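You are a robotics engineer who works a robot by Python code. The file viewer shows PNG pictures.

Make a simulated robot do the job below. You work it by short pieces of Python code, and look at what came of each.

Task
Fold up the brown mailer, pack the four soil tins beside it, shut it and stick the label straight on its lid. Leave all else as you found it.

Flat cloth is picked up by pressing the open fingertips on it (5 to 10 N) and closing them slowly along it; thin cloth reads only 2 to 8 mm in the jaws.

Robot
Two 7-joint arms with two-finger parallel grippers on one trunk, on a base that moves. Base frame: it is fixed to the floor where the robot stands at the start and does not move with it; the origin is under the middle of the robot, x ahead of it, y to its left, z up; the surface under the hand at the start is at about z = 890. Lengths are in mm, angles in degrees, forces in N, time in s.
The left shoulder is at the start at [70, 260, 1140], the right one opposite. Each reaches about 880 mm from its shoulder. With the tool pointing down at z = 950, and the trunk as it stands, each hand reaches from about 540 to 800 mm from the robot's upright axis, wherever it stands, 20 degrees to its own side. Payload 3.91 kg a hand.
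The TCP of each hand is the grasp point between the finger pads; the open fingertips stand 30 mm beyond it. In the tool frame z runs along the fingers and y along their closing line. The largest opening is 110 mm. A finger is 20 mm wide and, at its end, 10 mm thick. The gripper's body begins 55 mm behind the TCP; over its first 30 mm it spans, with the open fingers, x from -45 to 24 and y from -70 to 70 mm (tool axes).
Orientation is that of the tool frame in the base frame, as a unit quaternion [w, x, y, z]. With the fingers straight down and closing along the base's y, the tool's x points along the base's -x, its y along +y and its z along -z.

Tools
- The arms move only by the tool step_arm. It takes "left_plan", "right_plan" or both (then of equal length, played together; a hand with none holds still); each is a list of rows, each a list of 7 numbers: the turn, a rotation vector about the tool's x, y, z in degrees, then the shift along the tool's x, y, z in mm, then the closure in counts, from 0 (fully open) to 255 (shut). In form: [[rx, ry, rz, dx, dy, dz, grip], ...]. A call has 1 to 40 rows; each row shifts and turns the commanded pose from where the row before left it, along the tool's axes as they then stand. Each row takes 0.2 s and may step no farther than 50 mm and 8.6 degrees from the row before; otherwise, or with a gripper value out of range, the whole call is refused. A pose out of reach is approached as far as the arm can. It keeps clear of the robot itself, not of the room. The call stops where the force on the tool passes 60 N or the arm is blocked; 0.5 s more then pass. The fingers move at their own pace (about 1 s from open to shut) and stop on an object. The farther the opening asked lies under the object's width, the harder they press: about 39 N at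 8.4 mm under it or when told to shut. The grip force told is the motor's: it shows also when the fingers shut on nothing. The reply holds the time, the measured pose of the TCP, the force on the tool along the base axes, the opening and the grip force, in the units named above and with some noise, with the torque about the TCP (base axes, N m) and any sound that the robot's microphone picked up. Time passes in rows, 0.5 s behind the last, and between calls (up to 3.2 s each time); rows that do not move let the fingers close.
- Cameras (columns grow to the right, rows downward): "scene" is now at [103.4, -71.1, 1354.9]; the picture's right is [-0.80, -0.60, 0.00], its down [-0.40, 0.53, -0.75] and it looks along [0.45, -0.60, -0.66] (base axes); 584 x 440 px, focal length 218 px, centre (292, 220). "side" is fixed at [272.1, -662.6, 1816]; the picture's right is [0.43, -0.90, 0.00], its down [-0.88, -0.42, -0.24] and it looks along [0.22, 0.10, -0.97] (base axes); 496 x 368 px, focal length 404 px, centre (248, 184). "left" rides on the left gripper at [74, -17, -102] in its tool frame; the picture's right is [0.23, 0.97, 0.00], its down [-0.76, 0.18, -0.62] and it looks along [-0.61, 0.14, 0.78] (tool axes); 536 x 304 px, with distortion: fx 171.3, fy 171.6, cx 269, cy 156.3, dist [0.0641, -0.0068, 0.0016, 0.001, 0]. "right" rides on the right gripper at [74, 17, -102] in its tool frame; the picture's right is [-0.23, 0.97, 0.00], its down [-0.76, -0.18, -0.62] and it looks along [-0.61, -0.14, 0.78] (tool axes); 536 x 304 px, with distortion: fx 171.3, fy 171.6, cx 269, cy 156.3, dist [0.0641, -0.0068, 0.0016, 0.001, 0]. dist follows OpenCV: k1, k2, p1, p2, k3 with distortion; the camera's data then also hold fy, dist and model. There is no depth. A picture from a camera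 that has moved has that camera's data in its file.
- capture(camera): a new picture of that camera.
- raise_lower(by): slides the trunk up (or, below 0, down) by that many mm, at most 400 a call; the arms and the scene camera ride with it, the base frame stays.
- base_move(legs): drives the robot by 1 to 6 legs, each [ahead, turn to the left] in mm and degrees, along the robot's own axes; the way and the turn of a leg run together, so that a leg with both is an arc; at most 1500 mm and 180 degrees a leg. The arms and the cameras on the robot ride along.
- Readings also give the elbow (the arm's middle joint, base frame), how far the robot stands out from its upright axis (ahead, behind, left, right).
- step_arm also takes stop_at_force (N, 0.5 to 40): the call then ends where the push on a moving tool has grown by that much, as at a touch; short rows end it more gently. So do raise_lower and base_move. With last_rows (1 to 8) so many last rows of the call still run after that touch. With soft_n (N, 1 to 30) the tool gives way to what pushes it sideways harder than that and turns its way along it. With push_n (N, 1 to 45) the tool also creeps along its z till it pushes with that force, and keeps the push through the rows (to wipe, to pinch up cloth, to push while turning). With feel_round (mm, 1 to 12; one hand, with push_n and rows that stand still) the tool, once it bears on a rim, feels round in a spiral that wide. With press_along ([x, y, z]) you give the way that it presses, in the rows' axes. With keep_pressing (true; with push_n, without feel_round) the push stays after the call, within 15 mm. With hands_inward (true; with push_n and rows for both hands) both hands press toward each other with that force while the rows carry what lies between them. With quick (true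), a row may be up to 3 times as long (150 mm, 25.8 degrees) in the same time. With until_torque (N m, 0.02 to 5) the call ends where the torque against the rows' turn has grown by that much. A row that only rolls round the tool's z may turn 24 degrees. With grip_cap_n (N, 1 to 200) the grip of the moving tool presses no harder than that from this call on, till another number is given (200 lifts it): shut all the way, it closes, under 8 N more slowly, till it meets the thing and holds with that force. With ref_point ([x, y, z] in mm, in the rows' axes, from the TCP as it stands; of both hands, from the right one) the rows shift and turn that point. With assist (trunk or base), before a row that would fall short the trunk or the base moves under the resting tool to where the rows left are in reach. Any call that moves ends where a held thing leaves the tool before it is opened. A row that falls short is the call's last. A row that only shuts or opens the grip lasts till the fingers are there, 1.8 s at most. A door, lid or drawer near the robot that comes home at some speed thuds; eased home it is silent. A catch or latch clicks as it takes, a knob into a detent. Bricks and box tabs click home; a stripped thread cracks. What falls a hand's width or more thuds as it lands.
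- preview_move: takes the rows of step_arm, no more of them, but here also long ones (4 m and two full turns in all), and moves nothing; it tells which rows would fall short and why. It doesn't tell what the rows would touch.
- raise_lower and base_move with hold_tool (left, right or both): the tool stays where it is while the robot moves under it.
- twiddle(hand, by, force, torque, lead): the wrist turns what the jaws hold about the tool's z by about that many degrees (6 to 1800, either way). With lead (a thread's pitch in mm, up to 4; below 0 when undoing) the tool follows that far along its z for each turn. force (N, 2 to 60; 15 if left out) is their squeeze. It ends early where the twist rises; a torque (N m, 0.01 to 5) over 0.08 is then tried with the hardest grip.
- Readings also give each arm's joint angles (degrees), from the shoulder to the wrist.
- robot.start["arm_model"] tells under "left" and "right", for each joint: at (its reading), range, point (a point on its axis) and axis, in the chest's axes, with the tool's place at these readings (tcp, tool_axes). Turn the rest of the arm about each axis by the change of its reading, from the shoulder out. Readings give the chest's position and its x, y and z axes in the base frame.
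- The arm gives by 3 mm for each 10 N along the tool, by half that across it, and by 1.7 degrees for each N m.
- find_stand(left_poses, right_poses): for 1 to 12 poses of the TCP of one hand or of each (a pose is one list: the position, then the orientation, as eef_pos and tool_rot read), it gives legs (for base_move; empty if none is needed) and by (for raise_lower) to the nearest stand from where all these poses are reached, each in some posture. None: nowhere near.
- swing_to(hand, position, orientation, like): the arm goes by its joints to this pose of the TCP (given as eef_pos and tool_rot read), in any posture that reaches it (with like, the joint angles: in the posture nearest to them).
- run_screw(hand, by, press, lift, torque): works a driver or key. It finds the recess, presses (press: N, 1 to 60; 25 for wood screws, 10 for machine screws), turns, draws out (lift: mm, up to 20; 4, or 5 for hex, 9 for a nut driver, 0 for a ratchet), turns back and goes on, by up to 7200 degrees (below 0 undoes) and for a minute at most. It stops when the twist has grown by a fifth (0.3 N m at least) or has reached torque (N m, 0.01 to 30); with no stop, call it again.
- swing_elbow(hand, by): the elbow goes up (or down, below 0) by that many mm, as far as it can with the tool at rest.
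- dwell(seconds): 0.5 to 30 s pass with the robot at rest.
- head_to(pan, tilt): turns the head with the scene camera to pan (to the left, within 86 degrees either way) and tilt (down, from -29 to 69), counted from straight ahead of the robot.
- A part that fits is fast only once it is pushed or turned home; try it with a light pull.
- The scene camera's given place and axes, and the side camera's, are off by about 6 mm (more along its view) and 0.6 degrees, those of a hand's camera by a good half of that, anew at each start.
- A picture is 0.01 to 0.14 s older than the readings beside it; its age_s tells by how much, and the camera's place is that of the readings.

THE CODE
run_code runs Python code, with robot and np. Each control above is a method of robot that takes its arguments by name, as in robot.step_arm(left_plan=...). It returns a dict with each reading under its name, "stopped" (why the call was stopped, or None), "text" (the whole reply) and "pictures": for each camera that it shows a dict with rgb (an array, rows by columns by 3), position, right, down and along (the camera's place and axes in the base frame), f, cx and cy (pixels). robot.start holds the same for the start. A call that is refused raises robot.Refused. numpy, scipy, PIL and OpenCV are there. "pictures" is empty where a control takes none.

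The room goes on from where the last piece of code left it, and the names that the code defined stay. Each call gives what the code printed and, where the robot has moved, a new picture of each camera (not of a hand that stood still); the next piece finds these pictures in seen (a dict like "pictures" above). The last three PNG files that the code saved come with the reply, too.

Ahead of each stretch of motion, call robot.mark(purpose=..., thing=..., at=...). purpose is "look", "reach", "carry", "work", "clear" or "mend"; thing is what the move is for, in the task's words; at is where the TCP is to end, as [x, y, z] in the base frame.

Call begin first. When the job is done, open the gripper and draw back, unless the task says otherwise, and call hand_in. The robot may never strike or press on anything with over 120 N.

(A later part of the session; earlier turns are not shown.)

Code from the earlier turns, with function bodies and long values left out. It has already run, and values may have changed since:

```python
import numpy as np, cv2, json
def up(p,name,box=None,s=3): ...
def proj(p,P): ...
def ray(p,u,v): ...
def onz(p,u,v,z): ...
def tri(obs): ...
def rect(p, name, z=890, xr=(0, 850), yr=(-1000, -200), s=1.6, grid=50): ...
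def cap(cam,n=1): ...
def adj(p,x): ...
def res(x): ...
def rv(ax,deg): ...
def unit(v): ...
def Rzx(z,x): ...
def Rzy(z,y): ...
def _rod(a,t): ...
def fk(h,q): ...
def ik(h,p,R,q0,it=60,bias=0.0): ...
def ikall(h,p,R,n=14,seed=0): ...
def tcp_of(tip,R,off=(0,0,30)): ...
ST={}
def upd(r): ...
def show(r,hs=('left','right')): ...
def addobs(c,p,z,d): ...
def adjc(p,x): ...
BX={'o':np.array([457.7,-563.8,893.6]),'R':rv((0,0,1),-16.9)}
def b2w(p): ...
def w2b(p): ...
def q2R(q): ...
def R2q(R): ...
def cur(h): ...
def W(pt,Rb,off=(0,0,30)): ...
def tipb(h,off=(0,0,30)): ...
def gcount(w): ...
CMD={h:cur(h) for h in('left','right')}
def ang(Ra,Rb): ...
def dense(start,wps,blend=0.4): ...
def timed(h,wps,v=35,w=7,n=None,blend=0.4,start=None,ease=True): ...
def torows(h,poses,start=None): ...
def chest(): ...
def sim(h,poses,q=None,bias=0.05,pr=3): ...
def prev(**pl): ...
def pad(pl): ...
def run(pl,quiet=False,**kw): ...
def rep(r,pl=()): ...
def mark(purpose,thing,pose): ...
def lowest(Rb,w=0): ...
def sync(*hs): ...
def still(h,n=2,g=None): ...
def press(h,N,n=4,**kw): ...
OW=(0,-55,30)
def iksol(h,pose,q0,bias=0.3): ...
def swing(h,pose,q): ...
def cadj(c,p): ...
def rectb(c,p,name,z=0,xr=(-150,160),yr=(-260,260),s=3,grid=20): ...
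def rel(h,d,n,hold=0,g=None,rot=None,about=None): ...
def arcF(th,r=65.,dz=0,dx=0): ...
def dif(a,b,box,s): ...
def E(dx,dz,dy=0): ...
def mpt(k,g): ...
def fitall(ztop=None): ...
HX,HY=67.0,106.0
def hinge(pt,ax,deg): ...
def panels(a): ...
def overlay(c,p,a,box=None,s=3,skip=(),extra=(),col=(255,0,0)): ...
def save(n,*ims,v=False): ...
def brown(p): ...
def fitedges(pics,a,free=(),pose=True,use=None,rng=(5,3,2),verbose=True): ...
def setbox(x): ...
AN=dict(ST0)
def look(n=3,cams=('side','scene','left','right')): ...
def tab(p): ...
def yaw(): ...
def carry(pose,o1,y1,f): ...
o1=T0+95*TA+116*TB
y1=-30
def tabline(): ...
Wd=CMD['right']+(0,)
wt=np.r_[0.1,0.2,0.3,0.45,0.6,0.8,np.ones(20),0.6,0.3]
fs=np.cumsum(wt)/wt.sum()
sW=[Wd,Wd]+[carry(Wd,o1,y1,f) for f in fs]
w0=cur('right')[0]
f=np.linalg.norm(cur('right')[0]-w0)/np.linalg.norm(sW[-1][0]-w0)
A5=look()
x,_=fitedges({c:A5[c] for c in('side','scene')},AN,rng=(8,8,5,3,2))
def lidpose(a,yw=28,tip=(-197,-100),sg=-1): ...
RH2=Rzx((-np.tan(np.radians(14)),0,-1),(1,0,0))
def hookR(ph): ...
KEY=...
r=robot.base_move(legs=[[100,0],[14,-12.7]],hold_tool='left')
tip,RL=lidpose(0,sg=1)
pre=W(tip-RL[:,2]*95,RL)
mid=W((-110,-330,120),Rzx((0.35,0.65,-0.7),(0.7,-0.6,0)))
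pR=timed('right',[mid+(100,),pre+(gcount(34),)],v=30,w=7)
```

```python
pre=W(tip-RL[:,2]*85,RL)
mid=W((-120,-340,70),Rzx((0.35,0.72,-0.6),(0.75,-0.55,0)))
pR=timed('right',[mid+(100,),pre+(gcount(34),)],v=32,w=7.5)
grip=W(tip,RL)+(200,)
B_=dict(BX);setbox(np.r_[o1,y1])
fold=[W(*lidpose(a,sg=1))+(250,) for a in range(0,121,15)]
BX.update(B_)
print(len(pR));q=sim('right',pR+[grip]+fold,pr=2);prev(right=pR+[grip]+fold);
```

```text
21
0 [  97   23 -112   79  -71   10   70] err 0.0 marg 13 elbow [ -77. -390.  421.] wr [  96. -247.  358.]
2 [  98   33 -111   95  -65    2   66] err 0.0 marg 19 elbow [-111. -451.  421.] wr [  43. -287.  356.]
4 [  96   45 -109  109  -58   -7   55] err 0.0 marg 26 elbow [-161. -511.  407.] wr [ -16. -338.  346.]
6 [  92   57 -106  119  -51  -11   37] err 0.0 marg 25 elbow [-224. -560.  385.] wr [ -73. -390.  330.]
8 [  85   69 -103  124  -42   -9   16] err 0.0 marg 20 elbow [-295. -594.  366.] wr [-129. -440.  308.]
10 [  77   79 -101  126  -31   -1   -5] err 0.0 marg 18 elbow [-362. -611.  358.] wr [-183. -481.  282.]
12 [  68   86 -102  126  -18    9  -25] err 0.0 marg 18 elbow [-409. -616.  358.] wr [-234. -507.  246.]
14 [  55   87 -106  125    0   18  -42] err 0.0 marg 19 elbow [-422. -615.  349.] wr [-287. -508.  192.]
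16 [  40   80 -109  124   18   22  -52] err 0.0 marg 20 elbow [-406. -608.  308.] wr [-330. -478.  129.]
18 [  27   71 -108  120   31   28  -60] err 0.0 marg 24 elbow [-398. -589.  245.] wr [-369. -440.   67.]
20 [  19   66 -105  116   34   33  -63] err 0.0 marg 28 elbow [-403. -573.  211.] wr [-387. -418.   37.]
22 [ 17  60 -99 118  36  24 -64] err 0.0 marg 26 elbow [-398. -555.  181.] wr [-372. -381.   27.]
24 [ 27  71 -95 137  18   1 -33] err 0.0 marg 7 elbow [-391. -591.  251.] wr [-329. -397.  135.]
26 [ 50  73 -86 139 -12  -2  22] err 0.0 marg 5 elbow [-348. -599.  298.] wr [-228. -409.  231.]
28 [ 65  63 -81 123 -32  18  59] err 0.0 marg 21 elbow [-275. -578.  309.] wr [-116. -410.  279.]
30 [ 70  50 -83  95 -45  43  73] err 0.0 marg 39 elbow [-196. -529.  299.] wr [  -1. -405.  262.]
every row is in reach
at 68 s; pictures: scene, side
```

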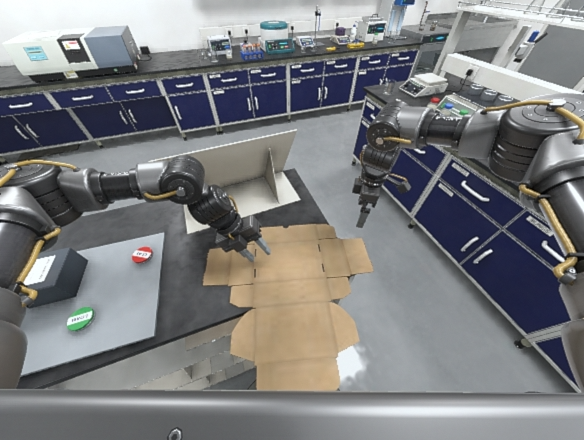

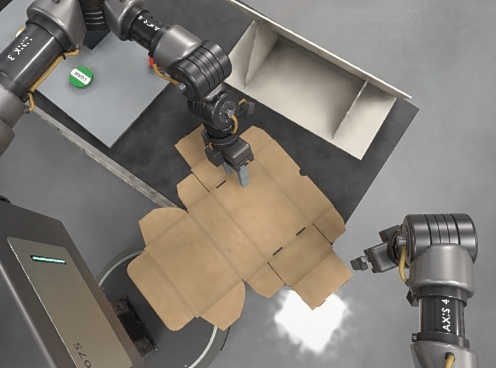

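```python
B_=dict(BX);setbox(np.r_[o1,y1]);Hpre=W((-3,42,25),RH2)+(gcount(88),);BX.update(B_)
pL=timed('left',[Hpre],n=len(pR)-6)
prev(left=pL+[pL[-1]]*6,right=pR)
mark('reach','brown mailer lid',grip)
r=run({'right':pR,'left':pL})
A6=look()
x,_=fitedges({c:A6[c] for c in('side','scene')},AN,rng=(5,3,2))
x,a=fitedges({c:A6[c] for c in('side','scene','right')},AN,free=('lid','dR'),rng=(5,3,2))
save('a.png',overlay('right',A6['right'],AN,None,3))
```

```text
every row is in reach
t=73.8 stop=None ["left joints allow a turn about the tool's z of: [180.0, -180.0]", "right joints allow a turn about the tool's z of: [230.0, -110.0]", 'stops so far: 1, the hardest at 116 N']
  left tip [  6.8 -25.   26.1] F [-0.6 -0.2 -0.5] T [ 0.01 -0.02 -0.03] w 88.0 g 0.1 q [  94   -5 -114   76  -70   23   -8] elb [ -6. 179. 399.]  err [-1.9 -0.3  1.1] 0.2deg
  right tip [-238.1 -175.1   -1.2] F [ 1.1 -1.3 -0.4] T [0.03 0.03 0.01] w 34.1 g 0.0 q [  31   63 -123  116   44   32  -62] elb [-369. -571.  213.]  err [-1.1 -0.1 -0.3] 0.3deg
pose [ 441.08 -616.2   -24.32] {} n [('side', 262), ('scene', 278)] med 0.49
pose [ 440.96 -616.11  -24.32] {'lid': -0.7, 'dR': -0.2} n [('side', 263), ('scene', 278), ('right', 18)] med 0.45
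at 74 s; pictures: scene, right, left, side, a.png
```

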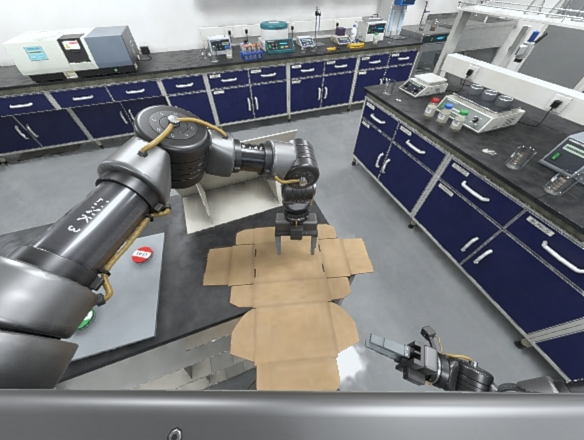

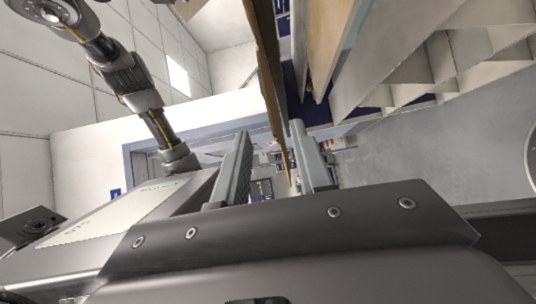

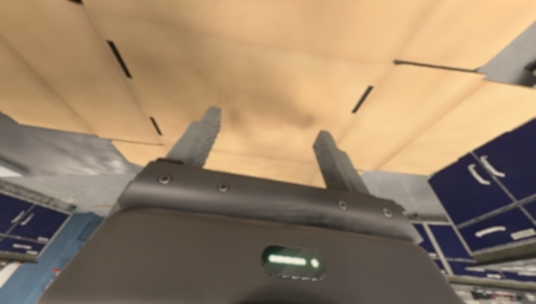

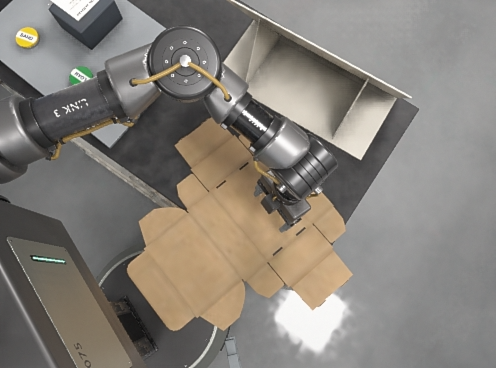

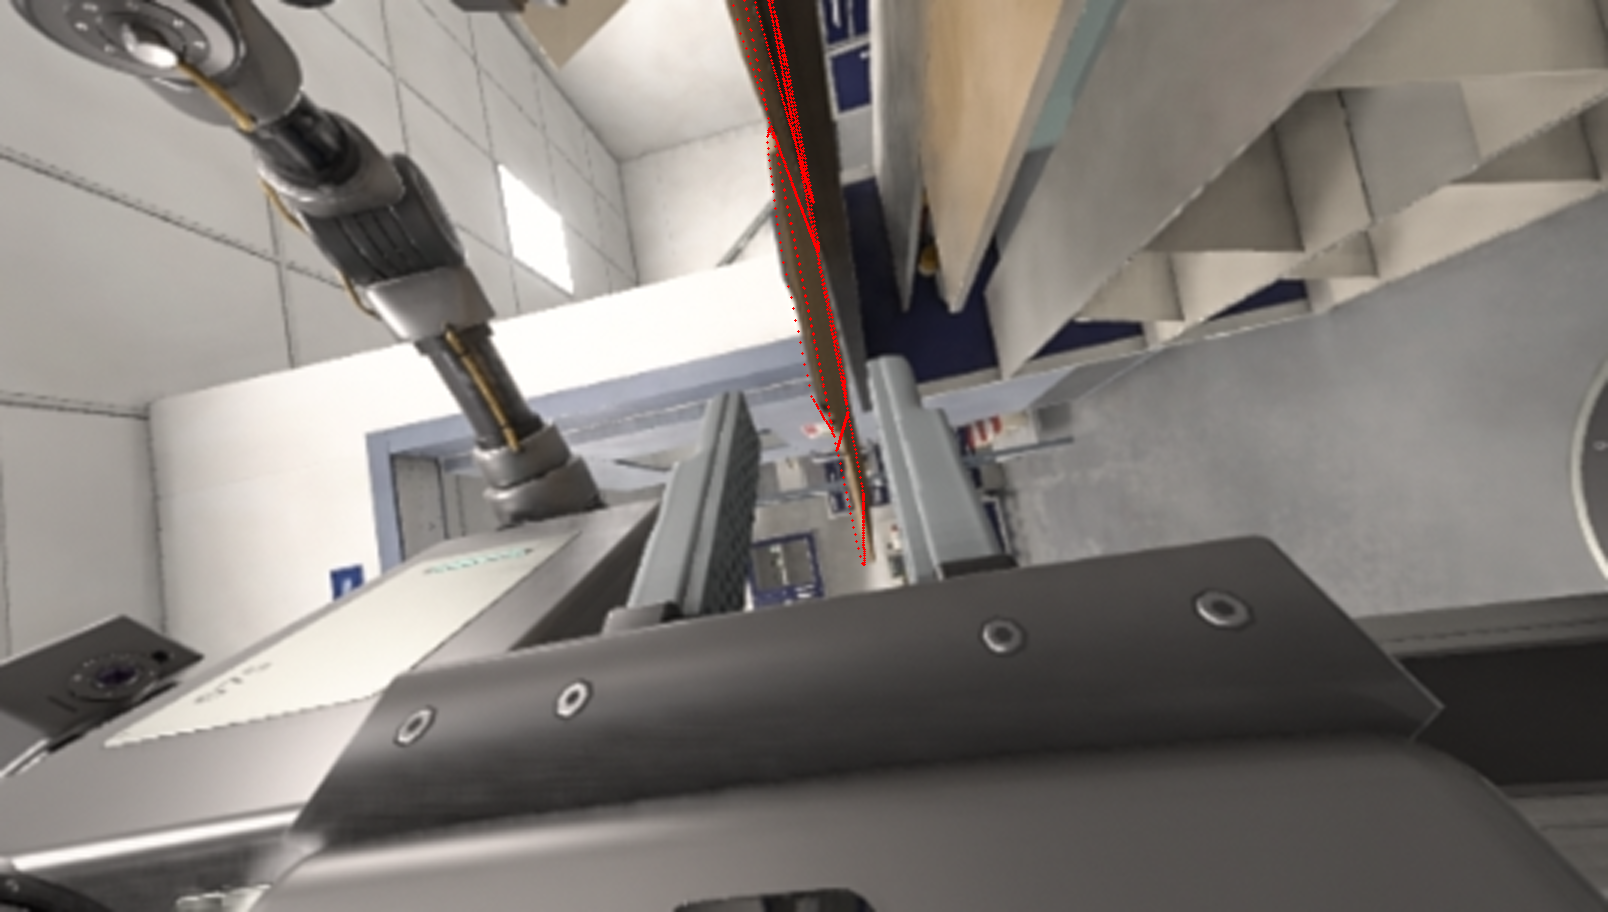

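```python
setbox(x)
grip=W(tip+[0,0,-0.7],RL)
r=run({'right':timed('right',[grip+(gcount(16),)],v=20)},quiet=True)
r=run({'right':still('right',1,255)+still('right',2,255)},grip_cap_n=15)
```

```text
t=77.3 stop=None ["right joints allow a turn about the tool's z of: [230.0, -110.0]", 'stops so far: 1, the hardest at 116 N']
  left tip [  7.6 -24.1  26. ] F [0.5 0.8 0.8] T [-0.03 -0.03 -0.03] w 88.0 g 0.1 q [  94   -5 -114   75  -70   23   -8] elb [ -6. 180. 399.] 
  right tip [-198.3 -100.    -0.3] F [0.6 0.8 1.2] T [ 0.01 -0.06  0.02] w 2.4 g 16.7 q [  34   53 -120  117   43   20  -63] elb [-327. -535.  173.]  err [-1.2 -0.1  1. ] 0.4deg
at 77 s; pictures: scene, right, side
```

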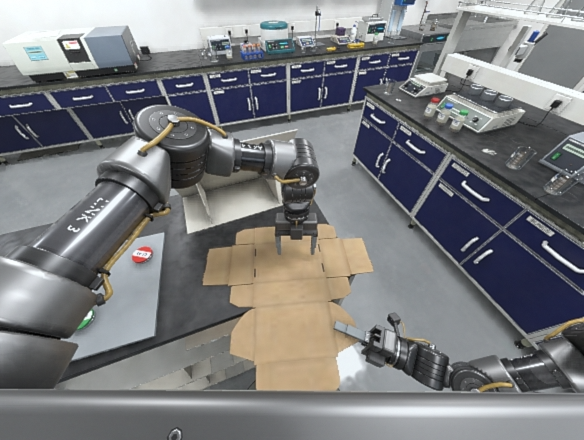

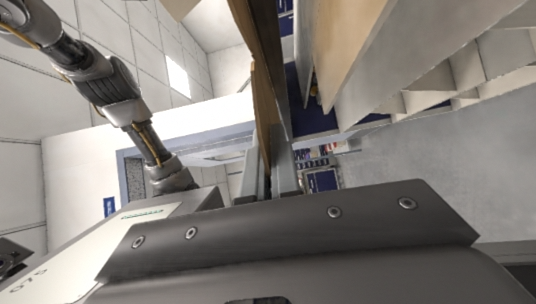

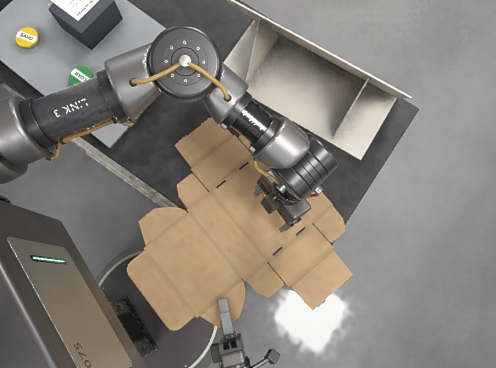

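```python
Wd=(CMD['right'][0]+[0,0,1.0],CMD['right'][1],255)
wt=np.r_[0.3,0.6,np.ones(12),0.6,0.3];fs=np.cumsum(wt)/wt.sum()
sW=[carry(Wd,o1,y1,f) for f in fs]
mark('carry','brown mailer',sW[-1])
w0=cur('right')[0]
r=run({'right':sW},stop_at_force=8)
f=np.linalg.norm(cur('right')[0]-w0)/np.linalg.norm(sW[-1][0]-w0);print(f)
setbox(np.r_[BX['o'][:2]+f*(o1-BX['o'][:2]),yaw()+f*(y1-yaw())]);A5=look()
x,_=fitedges({c:A5[c] for c in('side','scene')},AN,rng=(8,8,5,3,2));setbox(x);print(tab(BX['o']),tipb('right'),tipb('left'))
save('a.png',overlay('side',A5['side'],AN,(130,120,400,368),3,extra=tabline()),overlay('scene',A5['scene'],AN,(210,205,430,400),3.6,extra=tabline()))
```

```text
t=80.8 stop=None ["right joints allow a turn about the tool's z of: [230.0, -110.0]", 'stops so far: 1, the hardest at 116 N']
  left tip [  7.6 -24.1  26. ] F [ 0.  -0.8  1.2] T [0.01 0.02 0.02] w 88.0 g 0.0 q [  94   -5 -114   75  -70   23   -8] elb [ -6. 180. 399.] 
  right tip [-197.2 -147.8   -1. ] F [-0.3  0.4  0.8] T [-0.03 -0.01  0.08] w 2.8 g 16.4 q [  30   58 -119  117   47   23  -61] elb [-354. -553.  187.]  err [ 0.8 -1.9 -0.6] 0.3deg
1.0428054221568892
pose [ 422.4  -679.31  -29.95] {} n [('side', 255), ('scene', 334)] med 0.52
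[ 96.27663941 116.38640078] [-197.2231334  -102.42279497   -0.98802237] [-5.54636989 40.75647851 25.99673321]
at 81 s; pictures: scene, right, side, a.png
```

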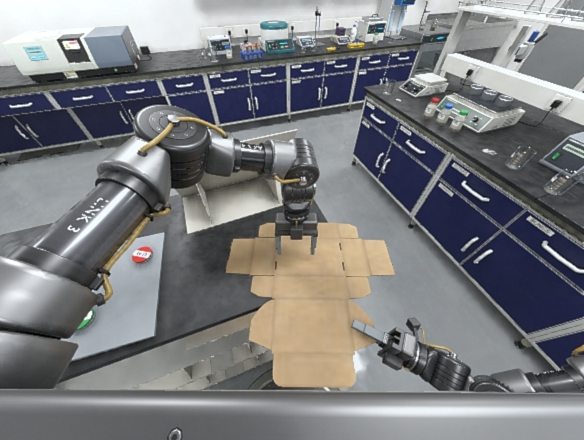

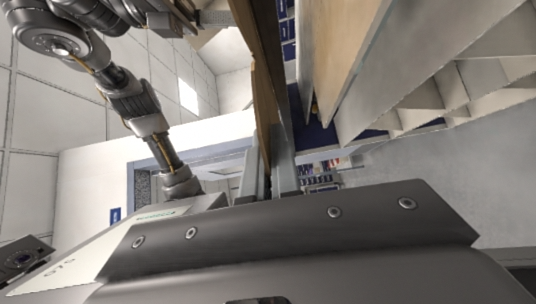

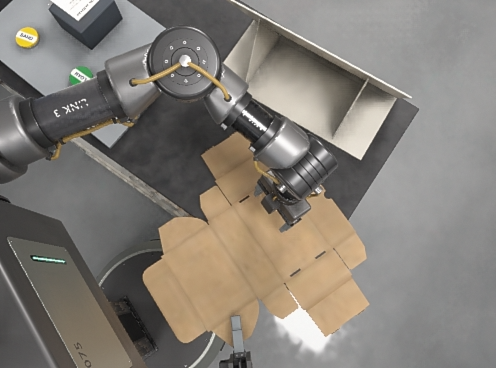

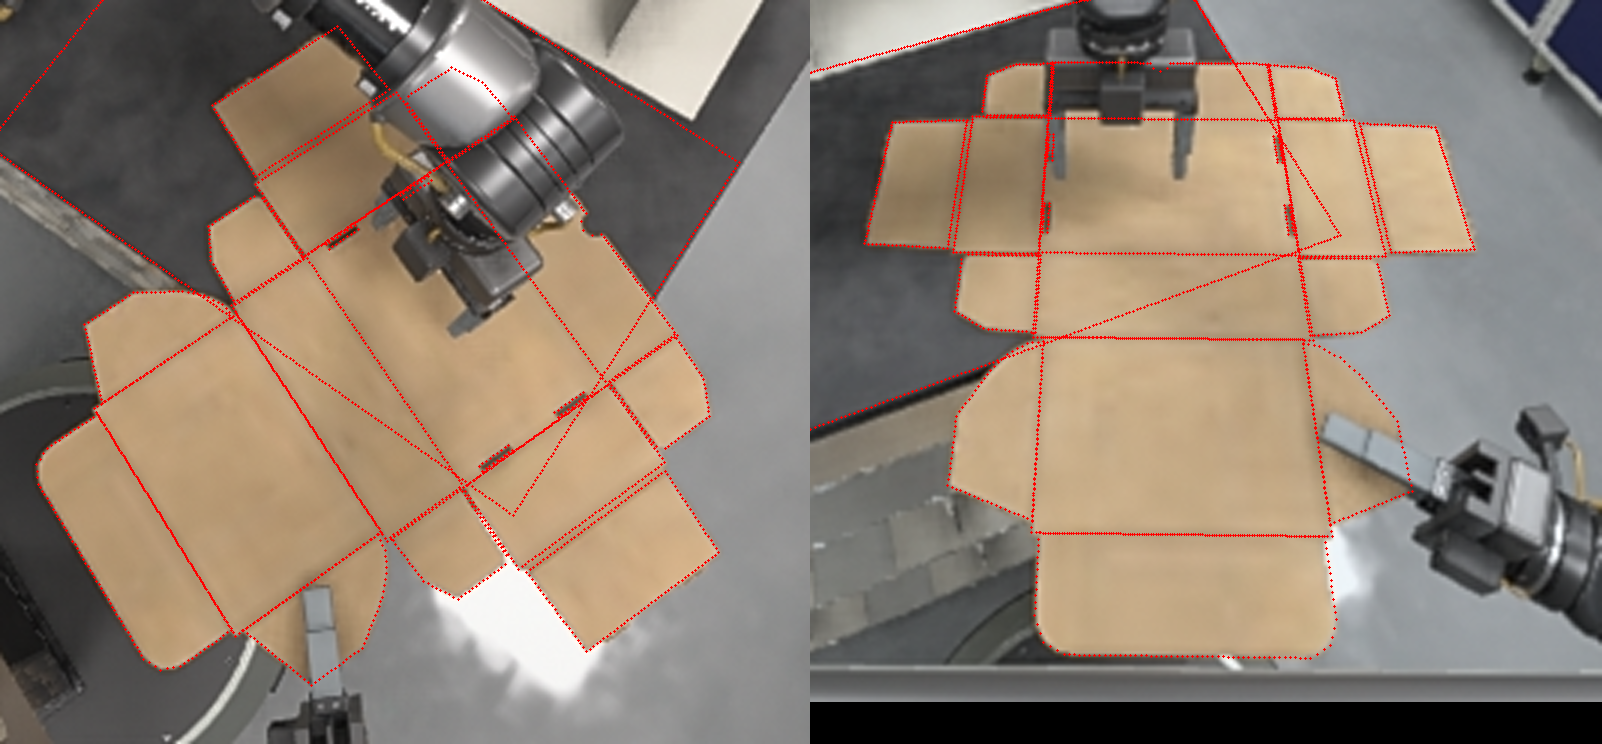

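```python
mark('work','brown mailer',W((-3,41,2),RH2))
r=run({'left':rel('left',(1.5,0,-21),5)},quiet=True)
r=press('left',8,n=4)
```

```text
t=83.3 stop=None ["left joints allow a turn about the tool's z of: [180.0, -190.0]", 'stops so far: 1, the hardest at 116 N']
  left tip [-3.3 41.6  2.7] F [-1.8  0.7  8. ] T [ 0.03  0.05 -0.04] w 88.0 g 0.0 q [  91   -6 -115   73  -68   22  -10] elb [-39. 239. 381.]  err [-0.8  0.5 -1.3] 0.2deg
  right tip [-197.4 -102.4   -1. ] F [ 1.1  0.3 -0.7] T [-0.05 -0.02  0.02] w 2.8 g 16.9 q [  30   58 -119  117   47   23  -61] elb [-317. -519.  184.]
at 83 s; pictures: scene, left, side
```

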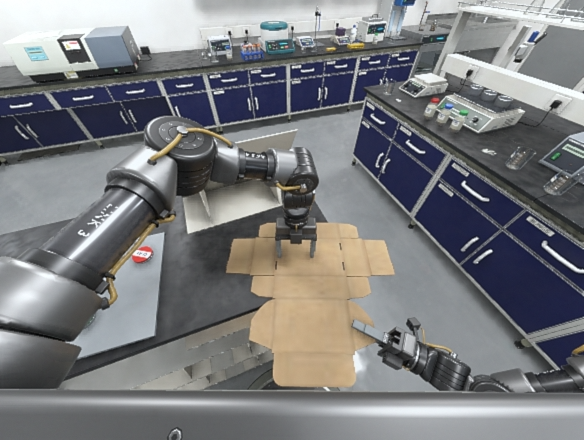

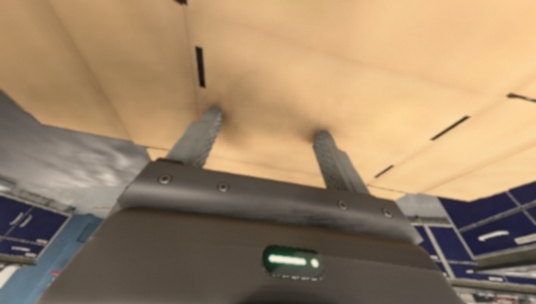

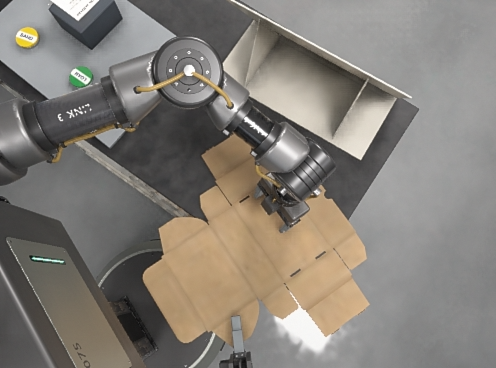

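```python
def about(pose,pt,ax,deg):
    Rr=rv(BX['R']@np.array(ax,float),deg) if deg else np.eye(3);o=b2w(pt);return (o+Rr@(pose[0]-o),Rr@pose[1])
LID0=(CMD['right'][0]+[0,0,-0.5],CMD['right'][1])
def lidp(a,g): return about(LID0,(-HX,0,-0.5),(0,1,0),a)+(g,)
def ramp(a0,a1,step):
    n=int(np.ceil(abs(a1-a0)/step))+2;wt=np.ones(n)
    if n>3:wt[[0,-1]]=0.3;wt[[1,-2]]=0.7
    return a0+(a1-a0)*np.cumsum(wt)/wt.sum()
g=gcount(7)
pR=[lidp(0,g)]+[lidp(a,g) for a in ramp(0,104,5.5)]
prev(right=pR)
mark('work','brown mailer back wall',pR[-1])
r=run({'right':pR+[pR[-1]]*3})
A7=look()
AN.update(b=104)
x,a=fitedges(A7,AN,free=('b','lid','tuck'),rng=(5,3,2))
save('a.png',overlay('side',A7['side'],a,(130,120,400,368),3),overlay('scene',A7['scene'],a,(210,180,430,360),3.6))
save('b.png',overlay('right',A7['right'],a,None,2.5),overlay('left',A7['left'],a,None,2.5),v=True)
```

```text
every row is in reach
t=88.9 stop=None ["right joints allow a turn about the tool's z of: [100.0, -250.0]", 'stops so far: 1, the hardest at 116 N']
  left tip [-4.1 40.6  3.1] F [ 0.4 -1.5  7. ] T [ 0.   -0.07  0.12] w 87.9 g 0.0 q [  92   -6 -115   73  -69   22  -10] elb [-42. 241. 379.] 
  right tip [ -37.  -101.3  129.7] F [-1.7  0.   2.4] T [0.06 0.03 0.03] w 6.1 g 0.8 q [  88   57 -111  112  -20   32   73] elb [-182. -516.  362.]  err [-1.4 -0.7  2.8] 0.2deg
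pose [ 423.25 -680.98  -29.63] {'b': 97.1, 'lid': 11.3, 'tuck': -5.1} n [('side', 131), ('scene', 178), ('left', 51), ('right', 262)] med 0.93
at 89 s; pictures: scene, right, side, a.png, b.png
```

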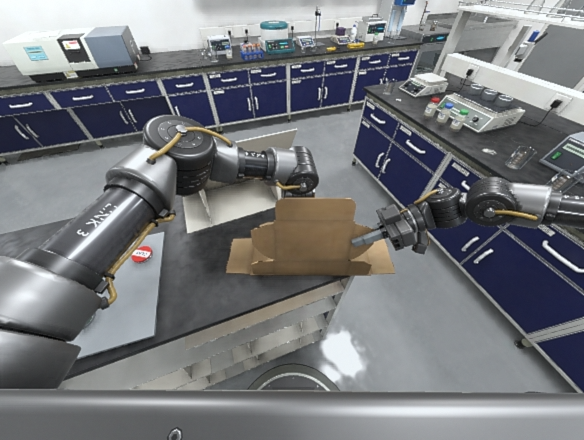

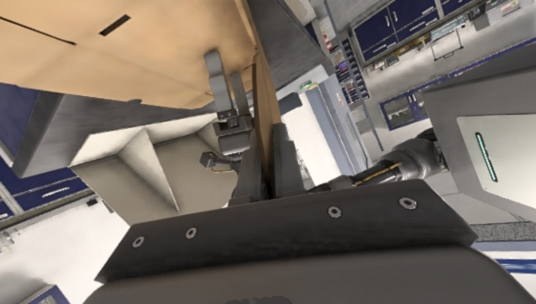

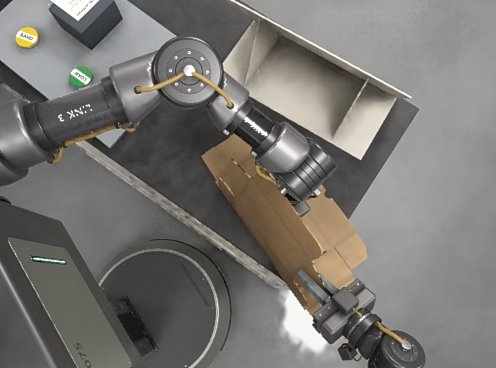

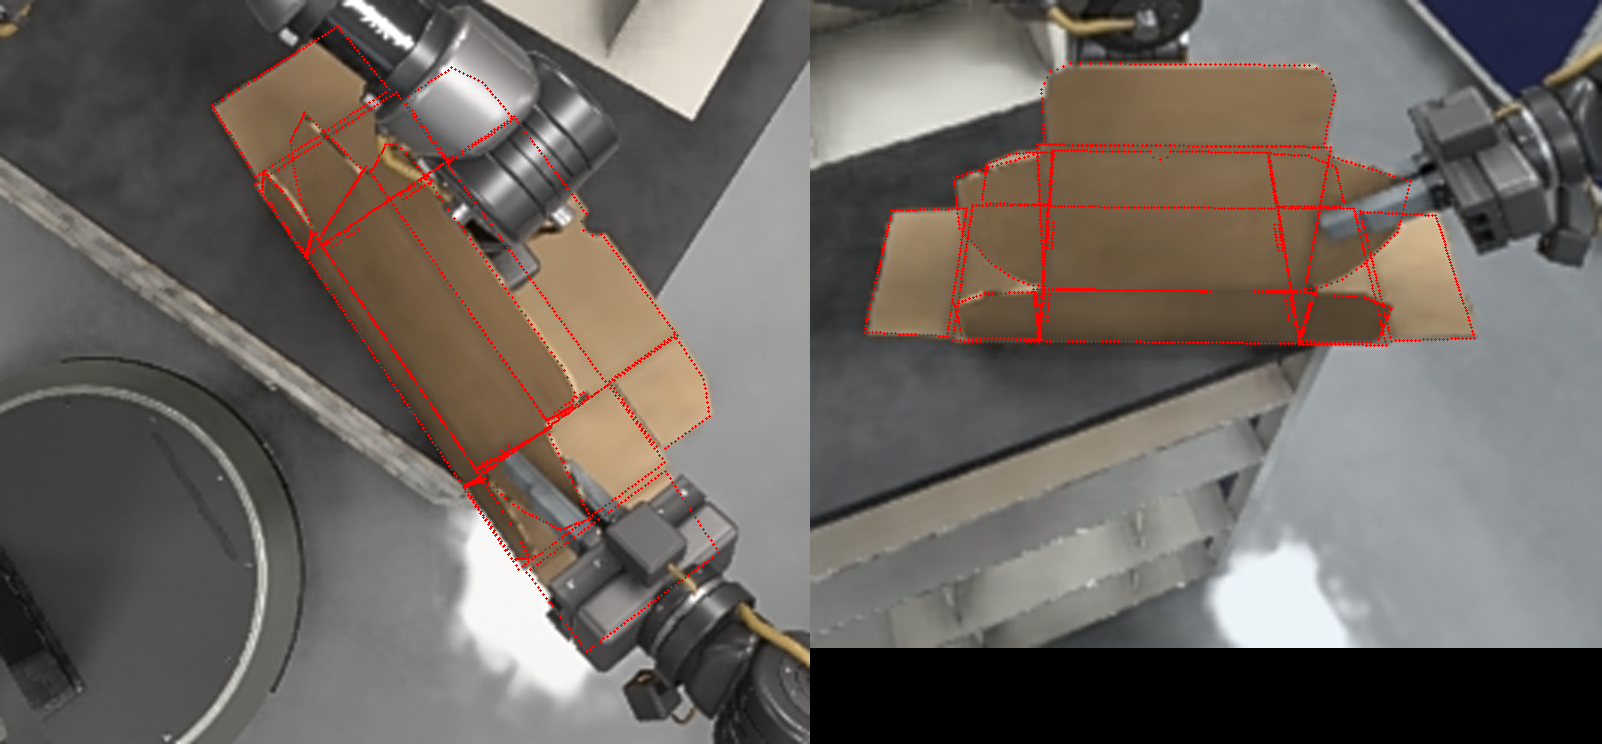

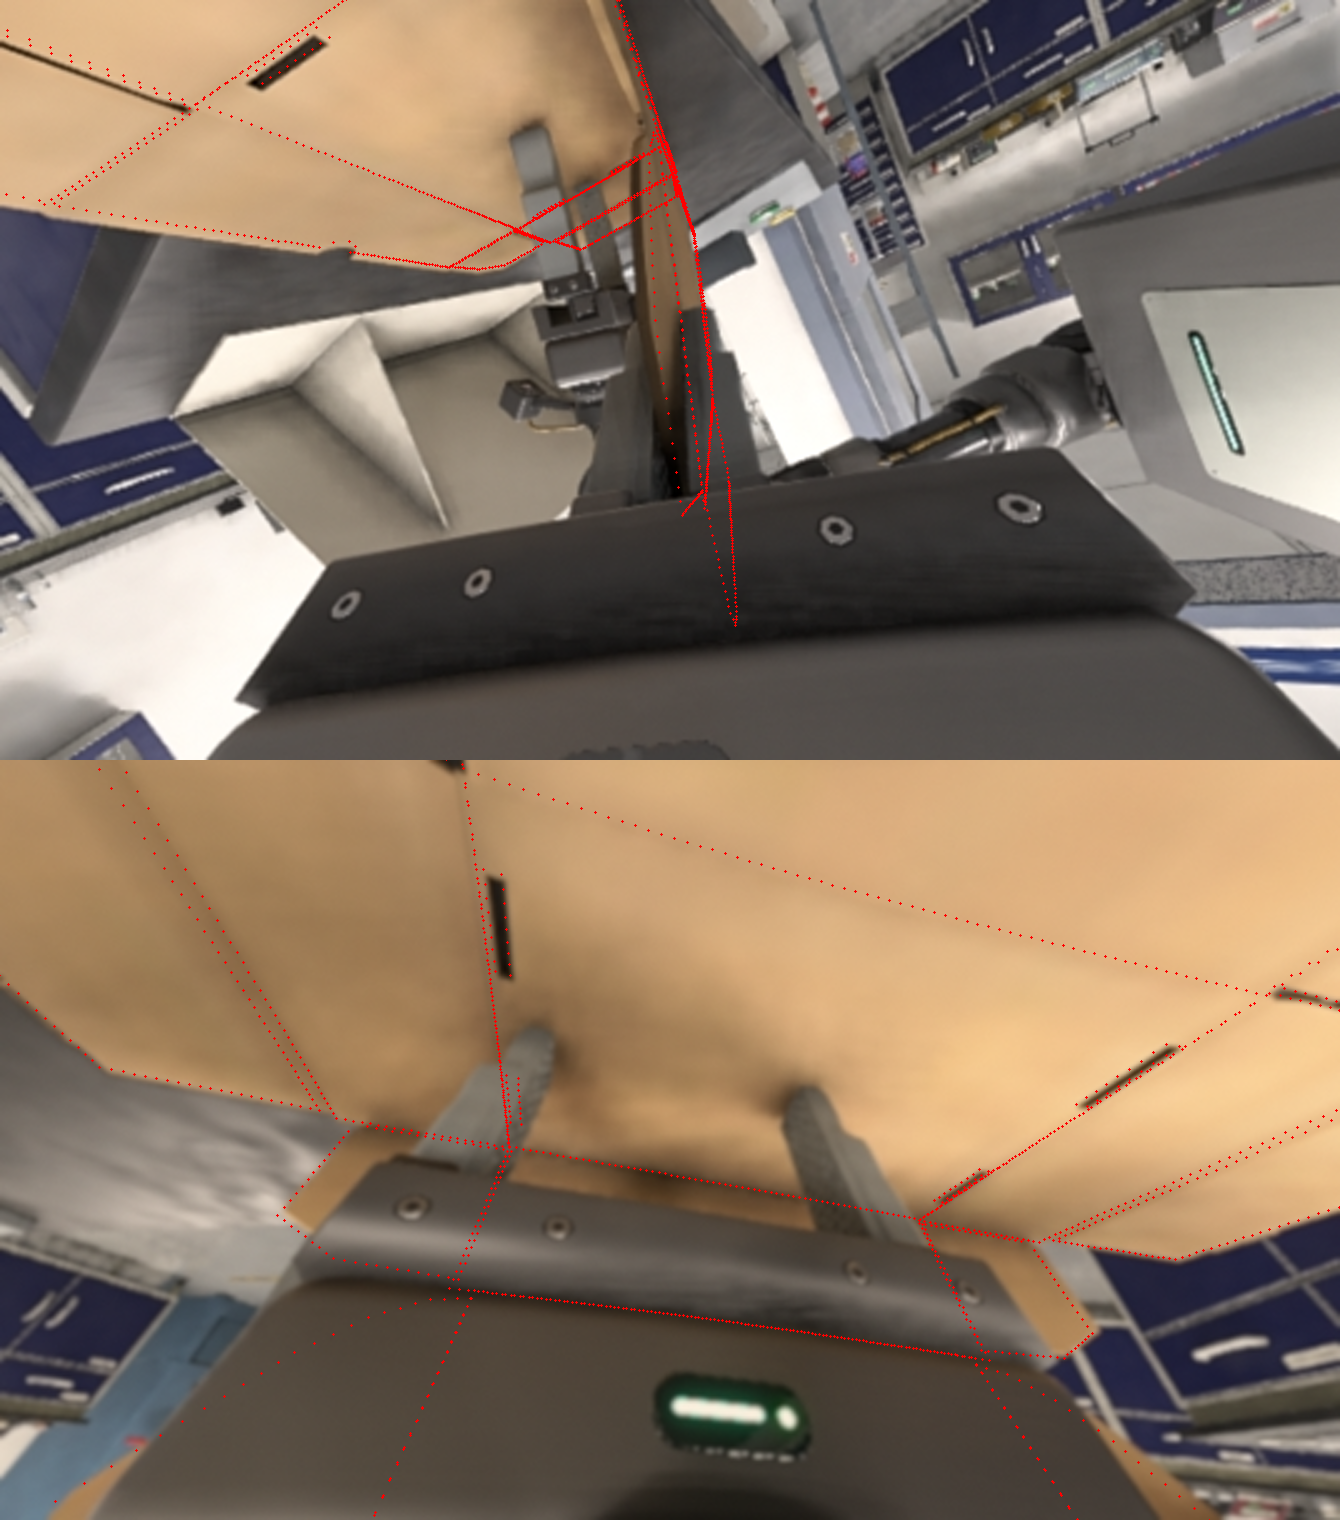

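```python
mark('work','brown mailer back wall',lidp(92,0))
pR=[lidp(a,g_) for a,g_ in zip(np.linspace(103,92,5),np.linspace(gcount(15),gcount(80),5))]
r=run({'right':pR+[pR[-1]]*3})
A7=look()
AN.update(b=82,lid=3)
x,a=fitedges({c:A7[c] for c in('side','scene','left')},AN,free=('b','lid','tuck'),rng=(8,8,5,3,2))
save('a.png',overlay('side',A7['side'],a,(130,120,400,368),3),overlay('scene',A7['scene'],a,(210,180,430,360),3.6))
save('b.png',overlay('right',A7['right'],a,None,2.5),overlay('left',A7['left'],a,None,2.5),v=True)
```

```text
t=91.3 stop=None ["right joints allow a turn about the tool's z of: [110.0, -230.0]", 'stops so far: 1, the hardest at 116 N']
  left tip [-4.1 40.6  3.1] F [ 0.9 -2.1  7.9] T [ 0.04 -0.09  0.08] w 87.9 g 0.0 q [  92   -6 -115   73  -69   22  -10] elb [-42. 241. 379.] 
  right tip [ -64.4 -100.7  131. ] F [-0.9 -0.4  0.3] T [ 0.01 -0.03 -0.03] w 79.7 g 0.3 q [  87   62 -111  122  -18   21   63] elb [-210. -534.  362.]  err [-1.5 -0.2  0.3] 0.2deg
pose [ 422.46 -680.99  -29.33] {'b': 60.1, 'lid': 21.4, 'tuck': 78.6} n [('side', 216), ('scene', 236), ('left', 50)] med 0.91
at 91 s; pictures: scene, right, side, a.png, b.png
```

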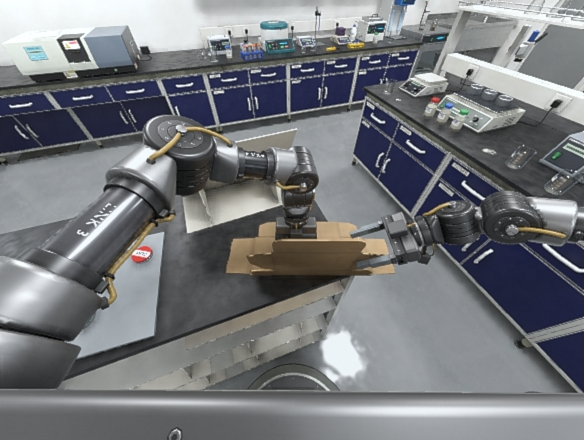

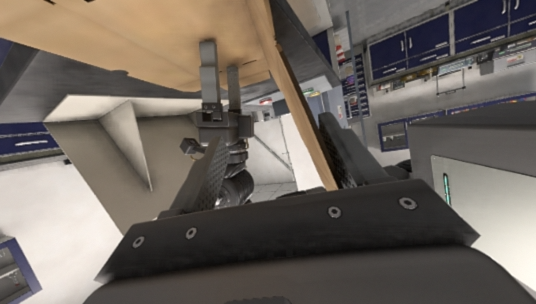

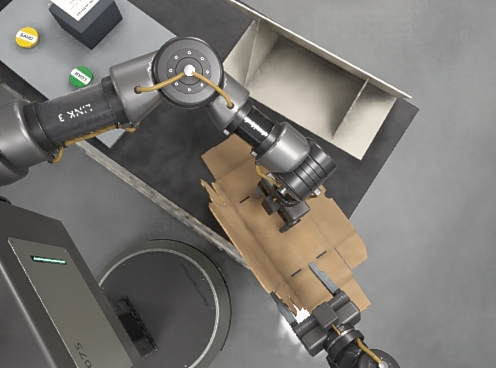

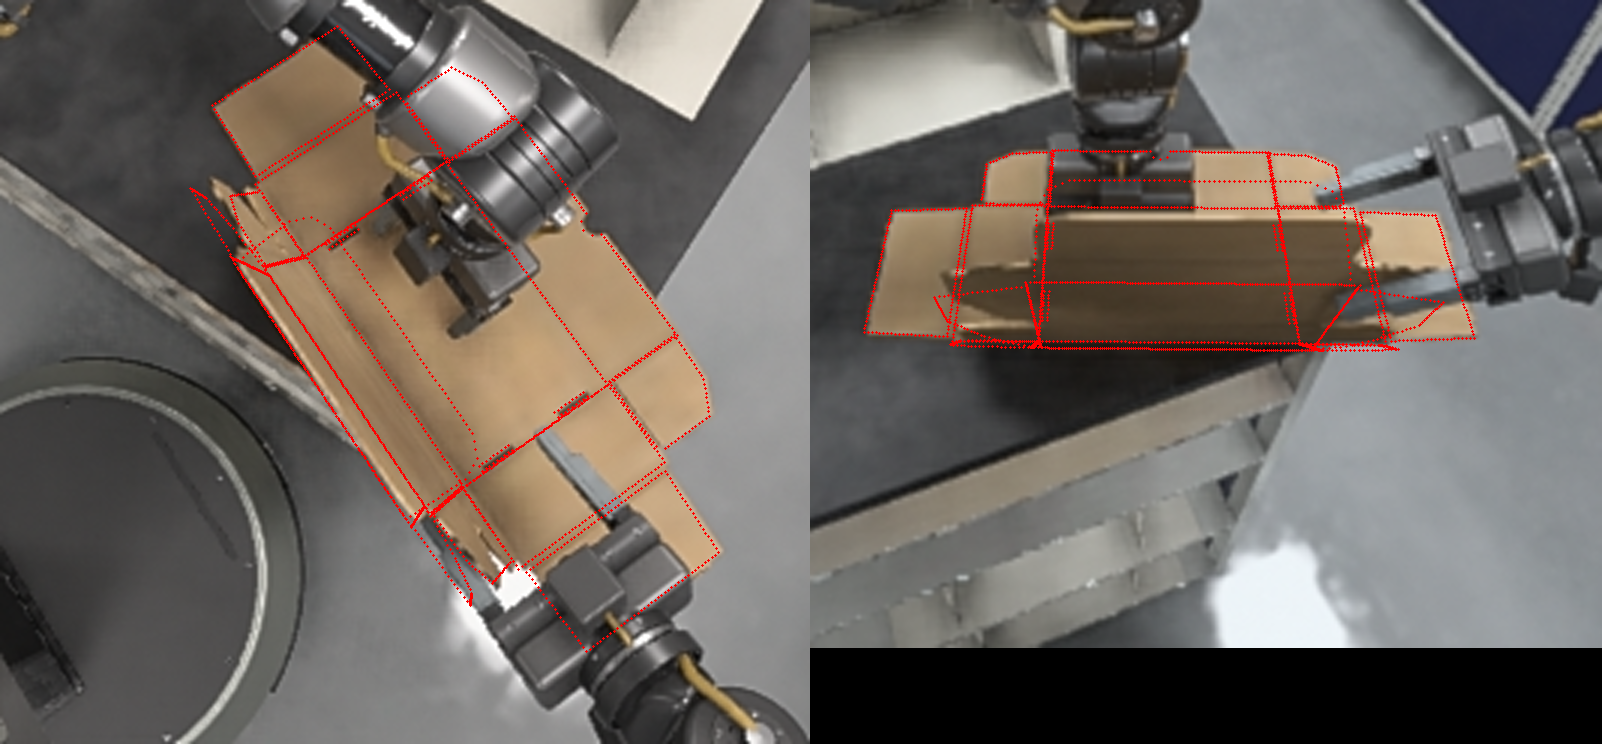

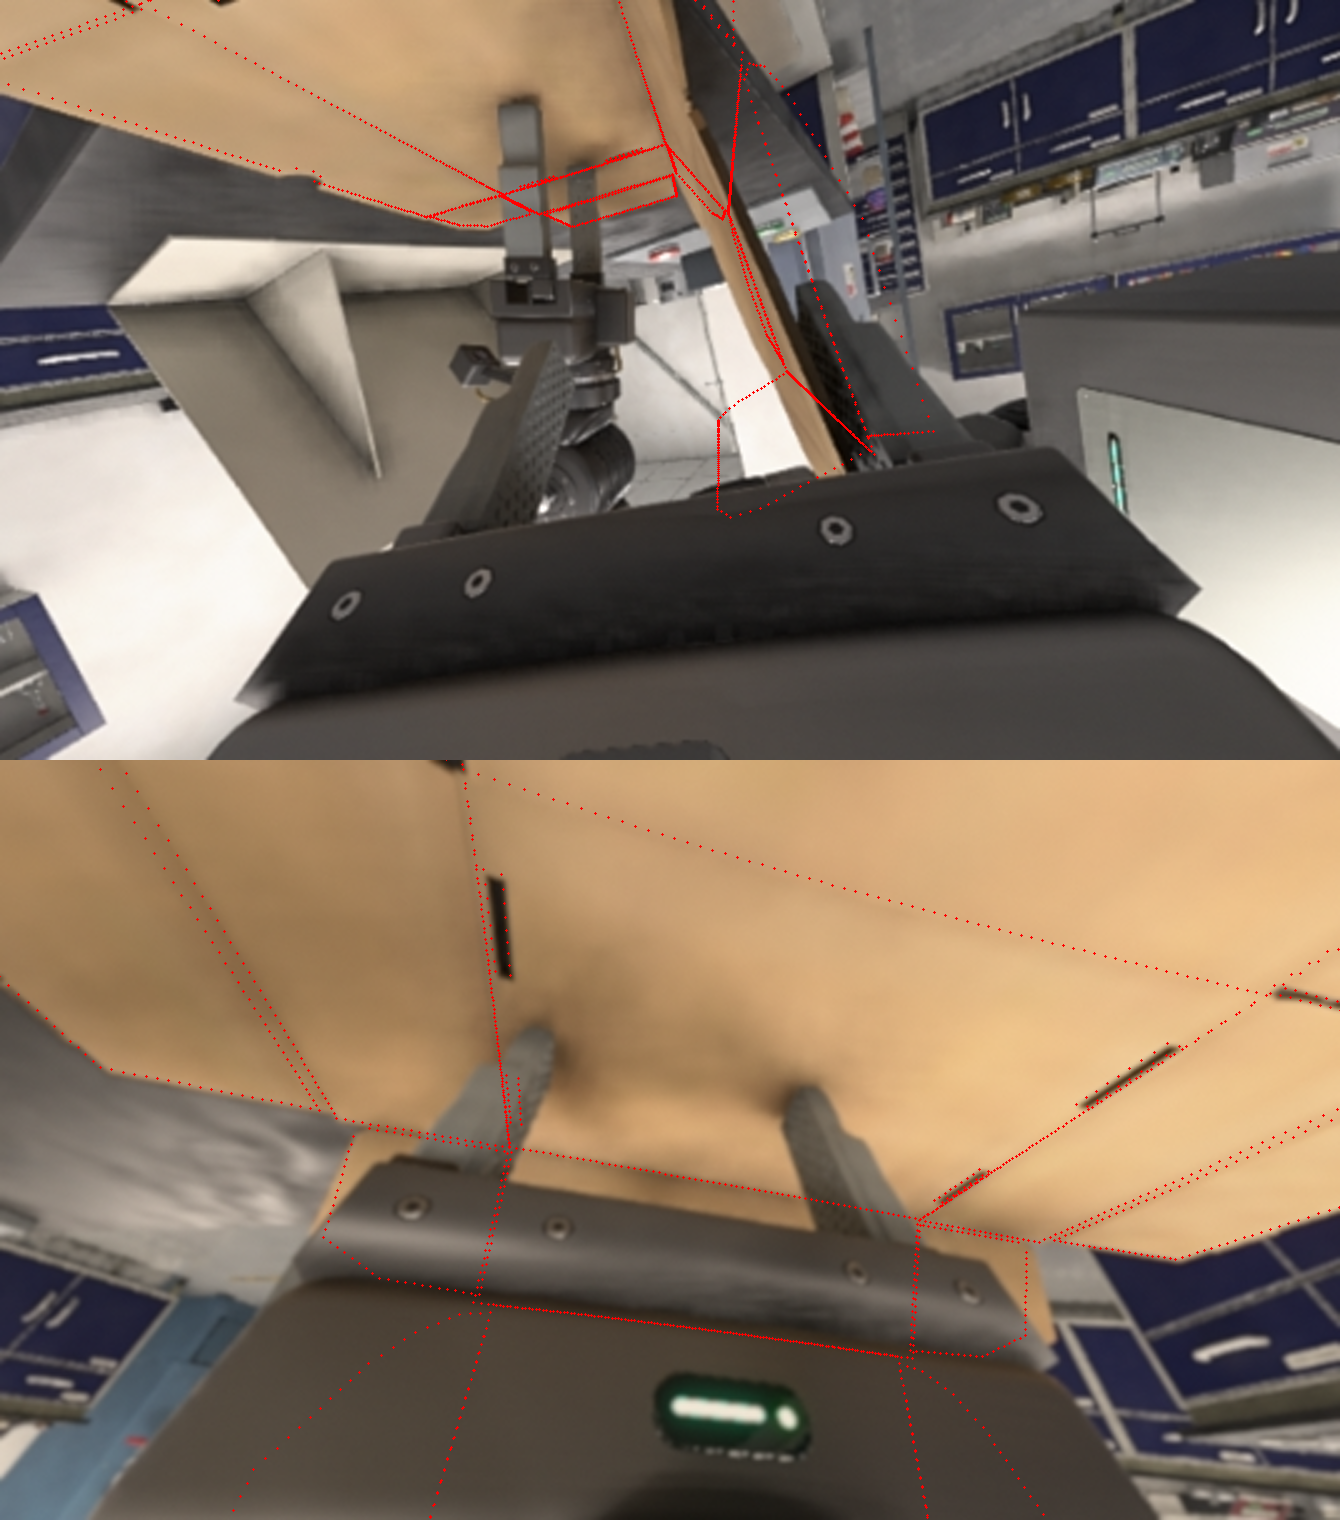

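```python
setbox([422.8,-680.6,-29.6])
AN.update(b=74,lid=6,tuck=0)
x,a=fitedges({c:A7[c] for c in('side','scene','left','right')},AN,free=('b','lid'),rng=(3,2,1.5),pose=False)
save('a.png',overlay('side',A7['side'],a,(180,160,330,340),4.5),overlay('scene',A7['scene'],a,(235,225,395,290),6))
save('b.png',overlay('right',A7['right'],a,(200,0,400,200),4),overlay('right',A7['right'],None,(200,0,400,200),4))
save('c.png',overlay('left',A7['left'],a,(90,120,460,250),4))
```

```text
pose [ 422.8  -680.6   -29.35] {'b': 78.9, 'lid': -1.4} n [('side', 154), ('scene', 206), ('left', 50), ('right', 233)] med 0.85
at 91 s; pictures: a.png, b.png, c.png
```

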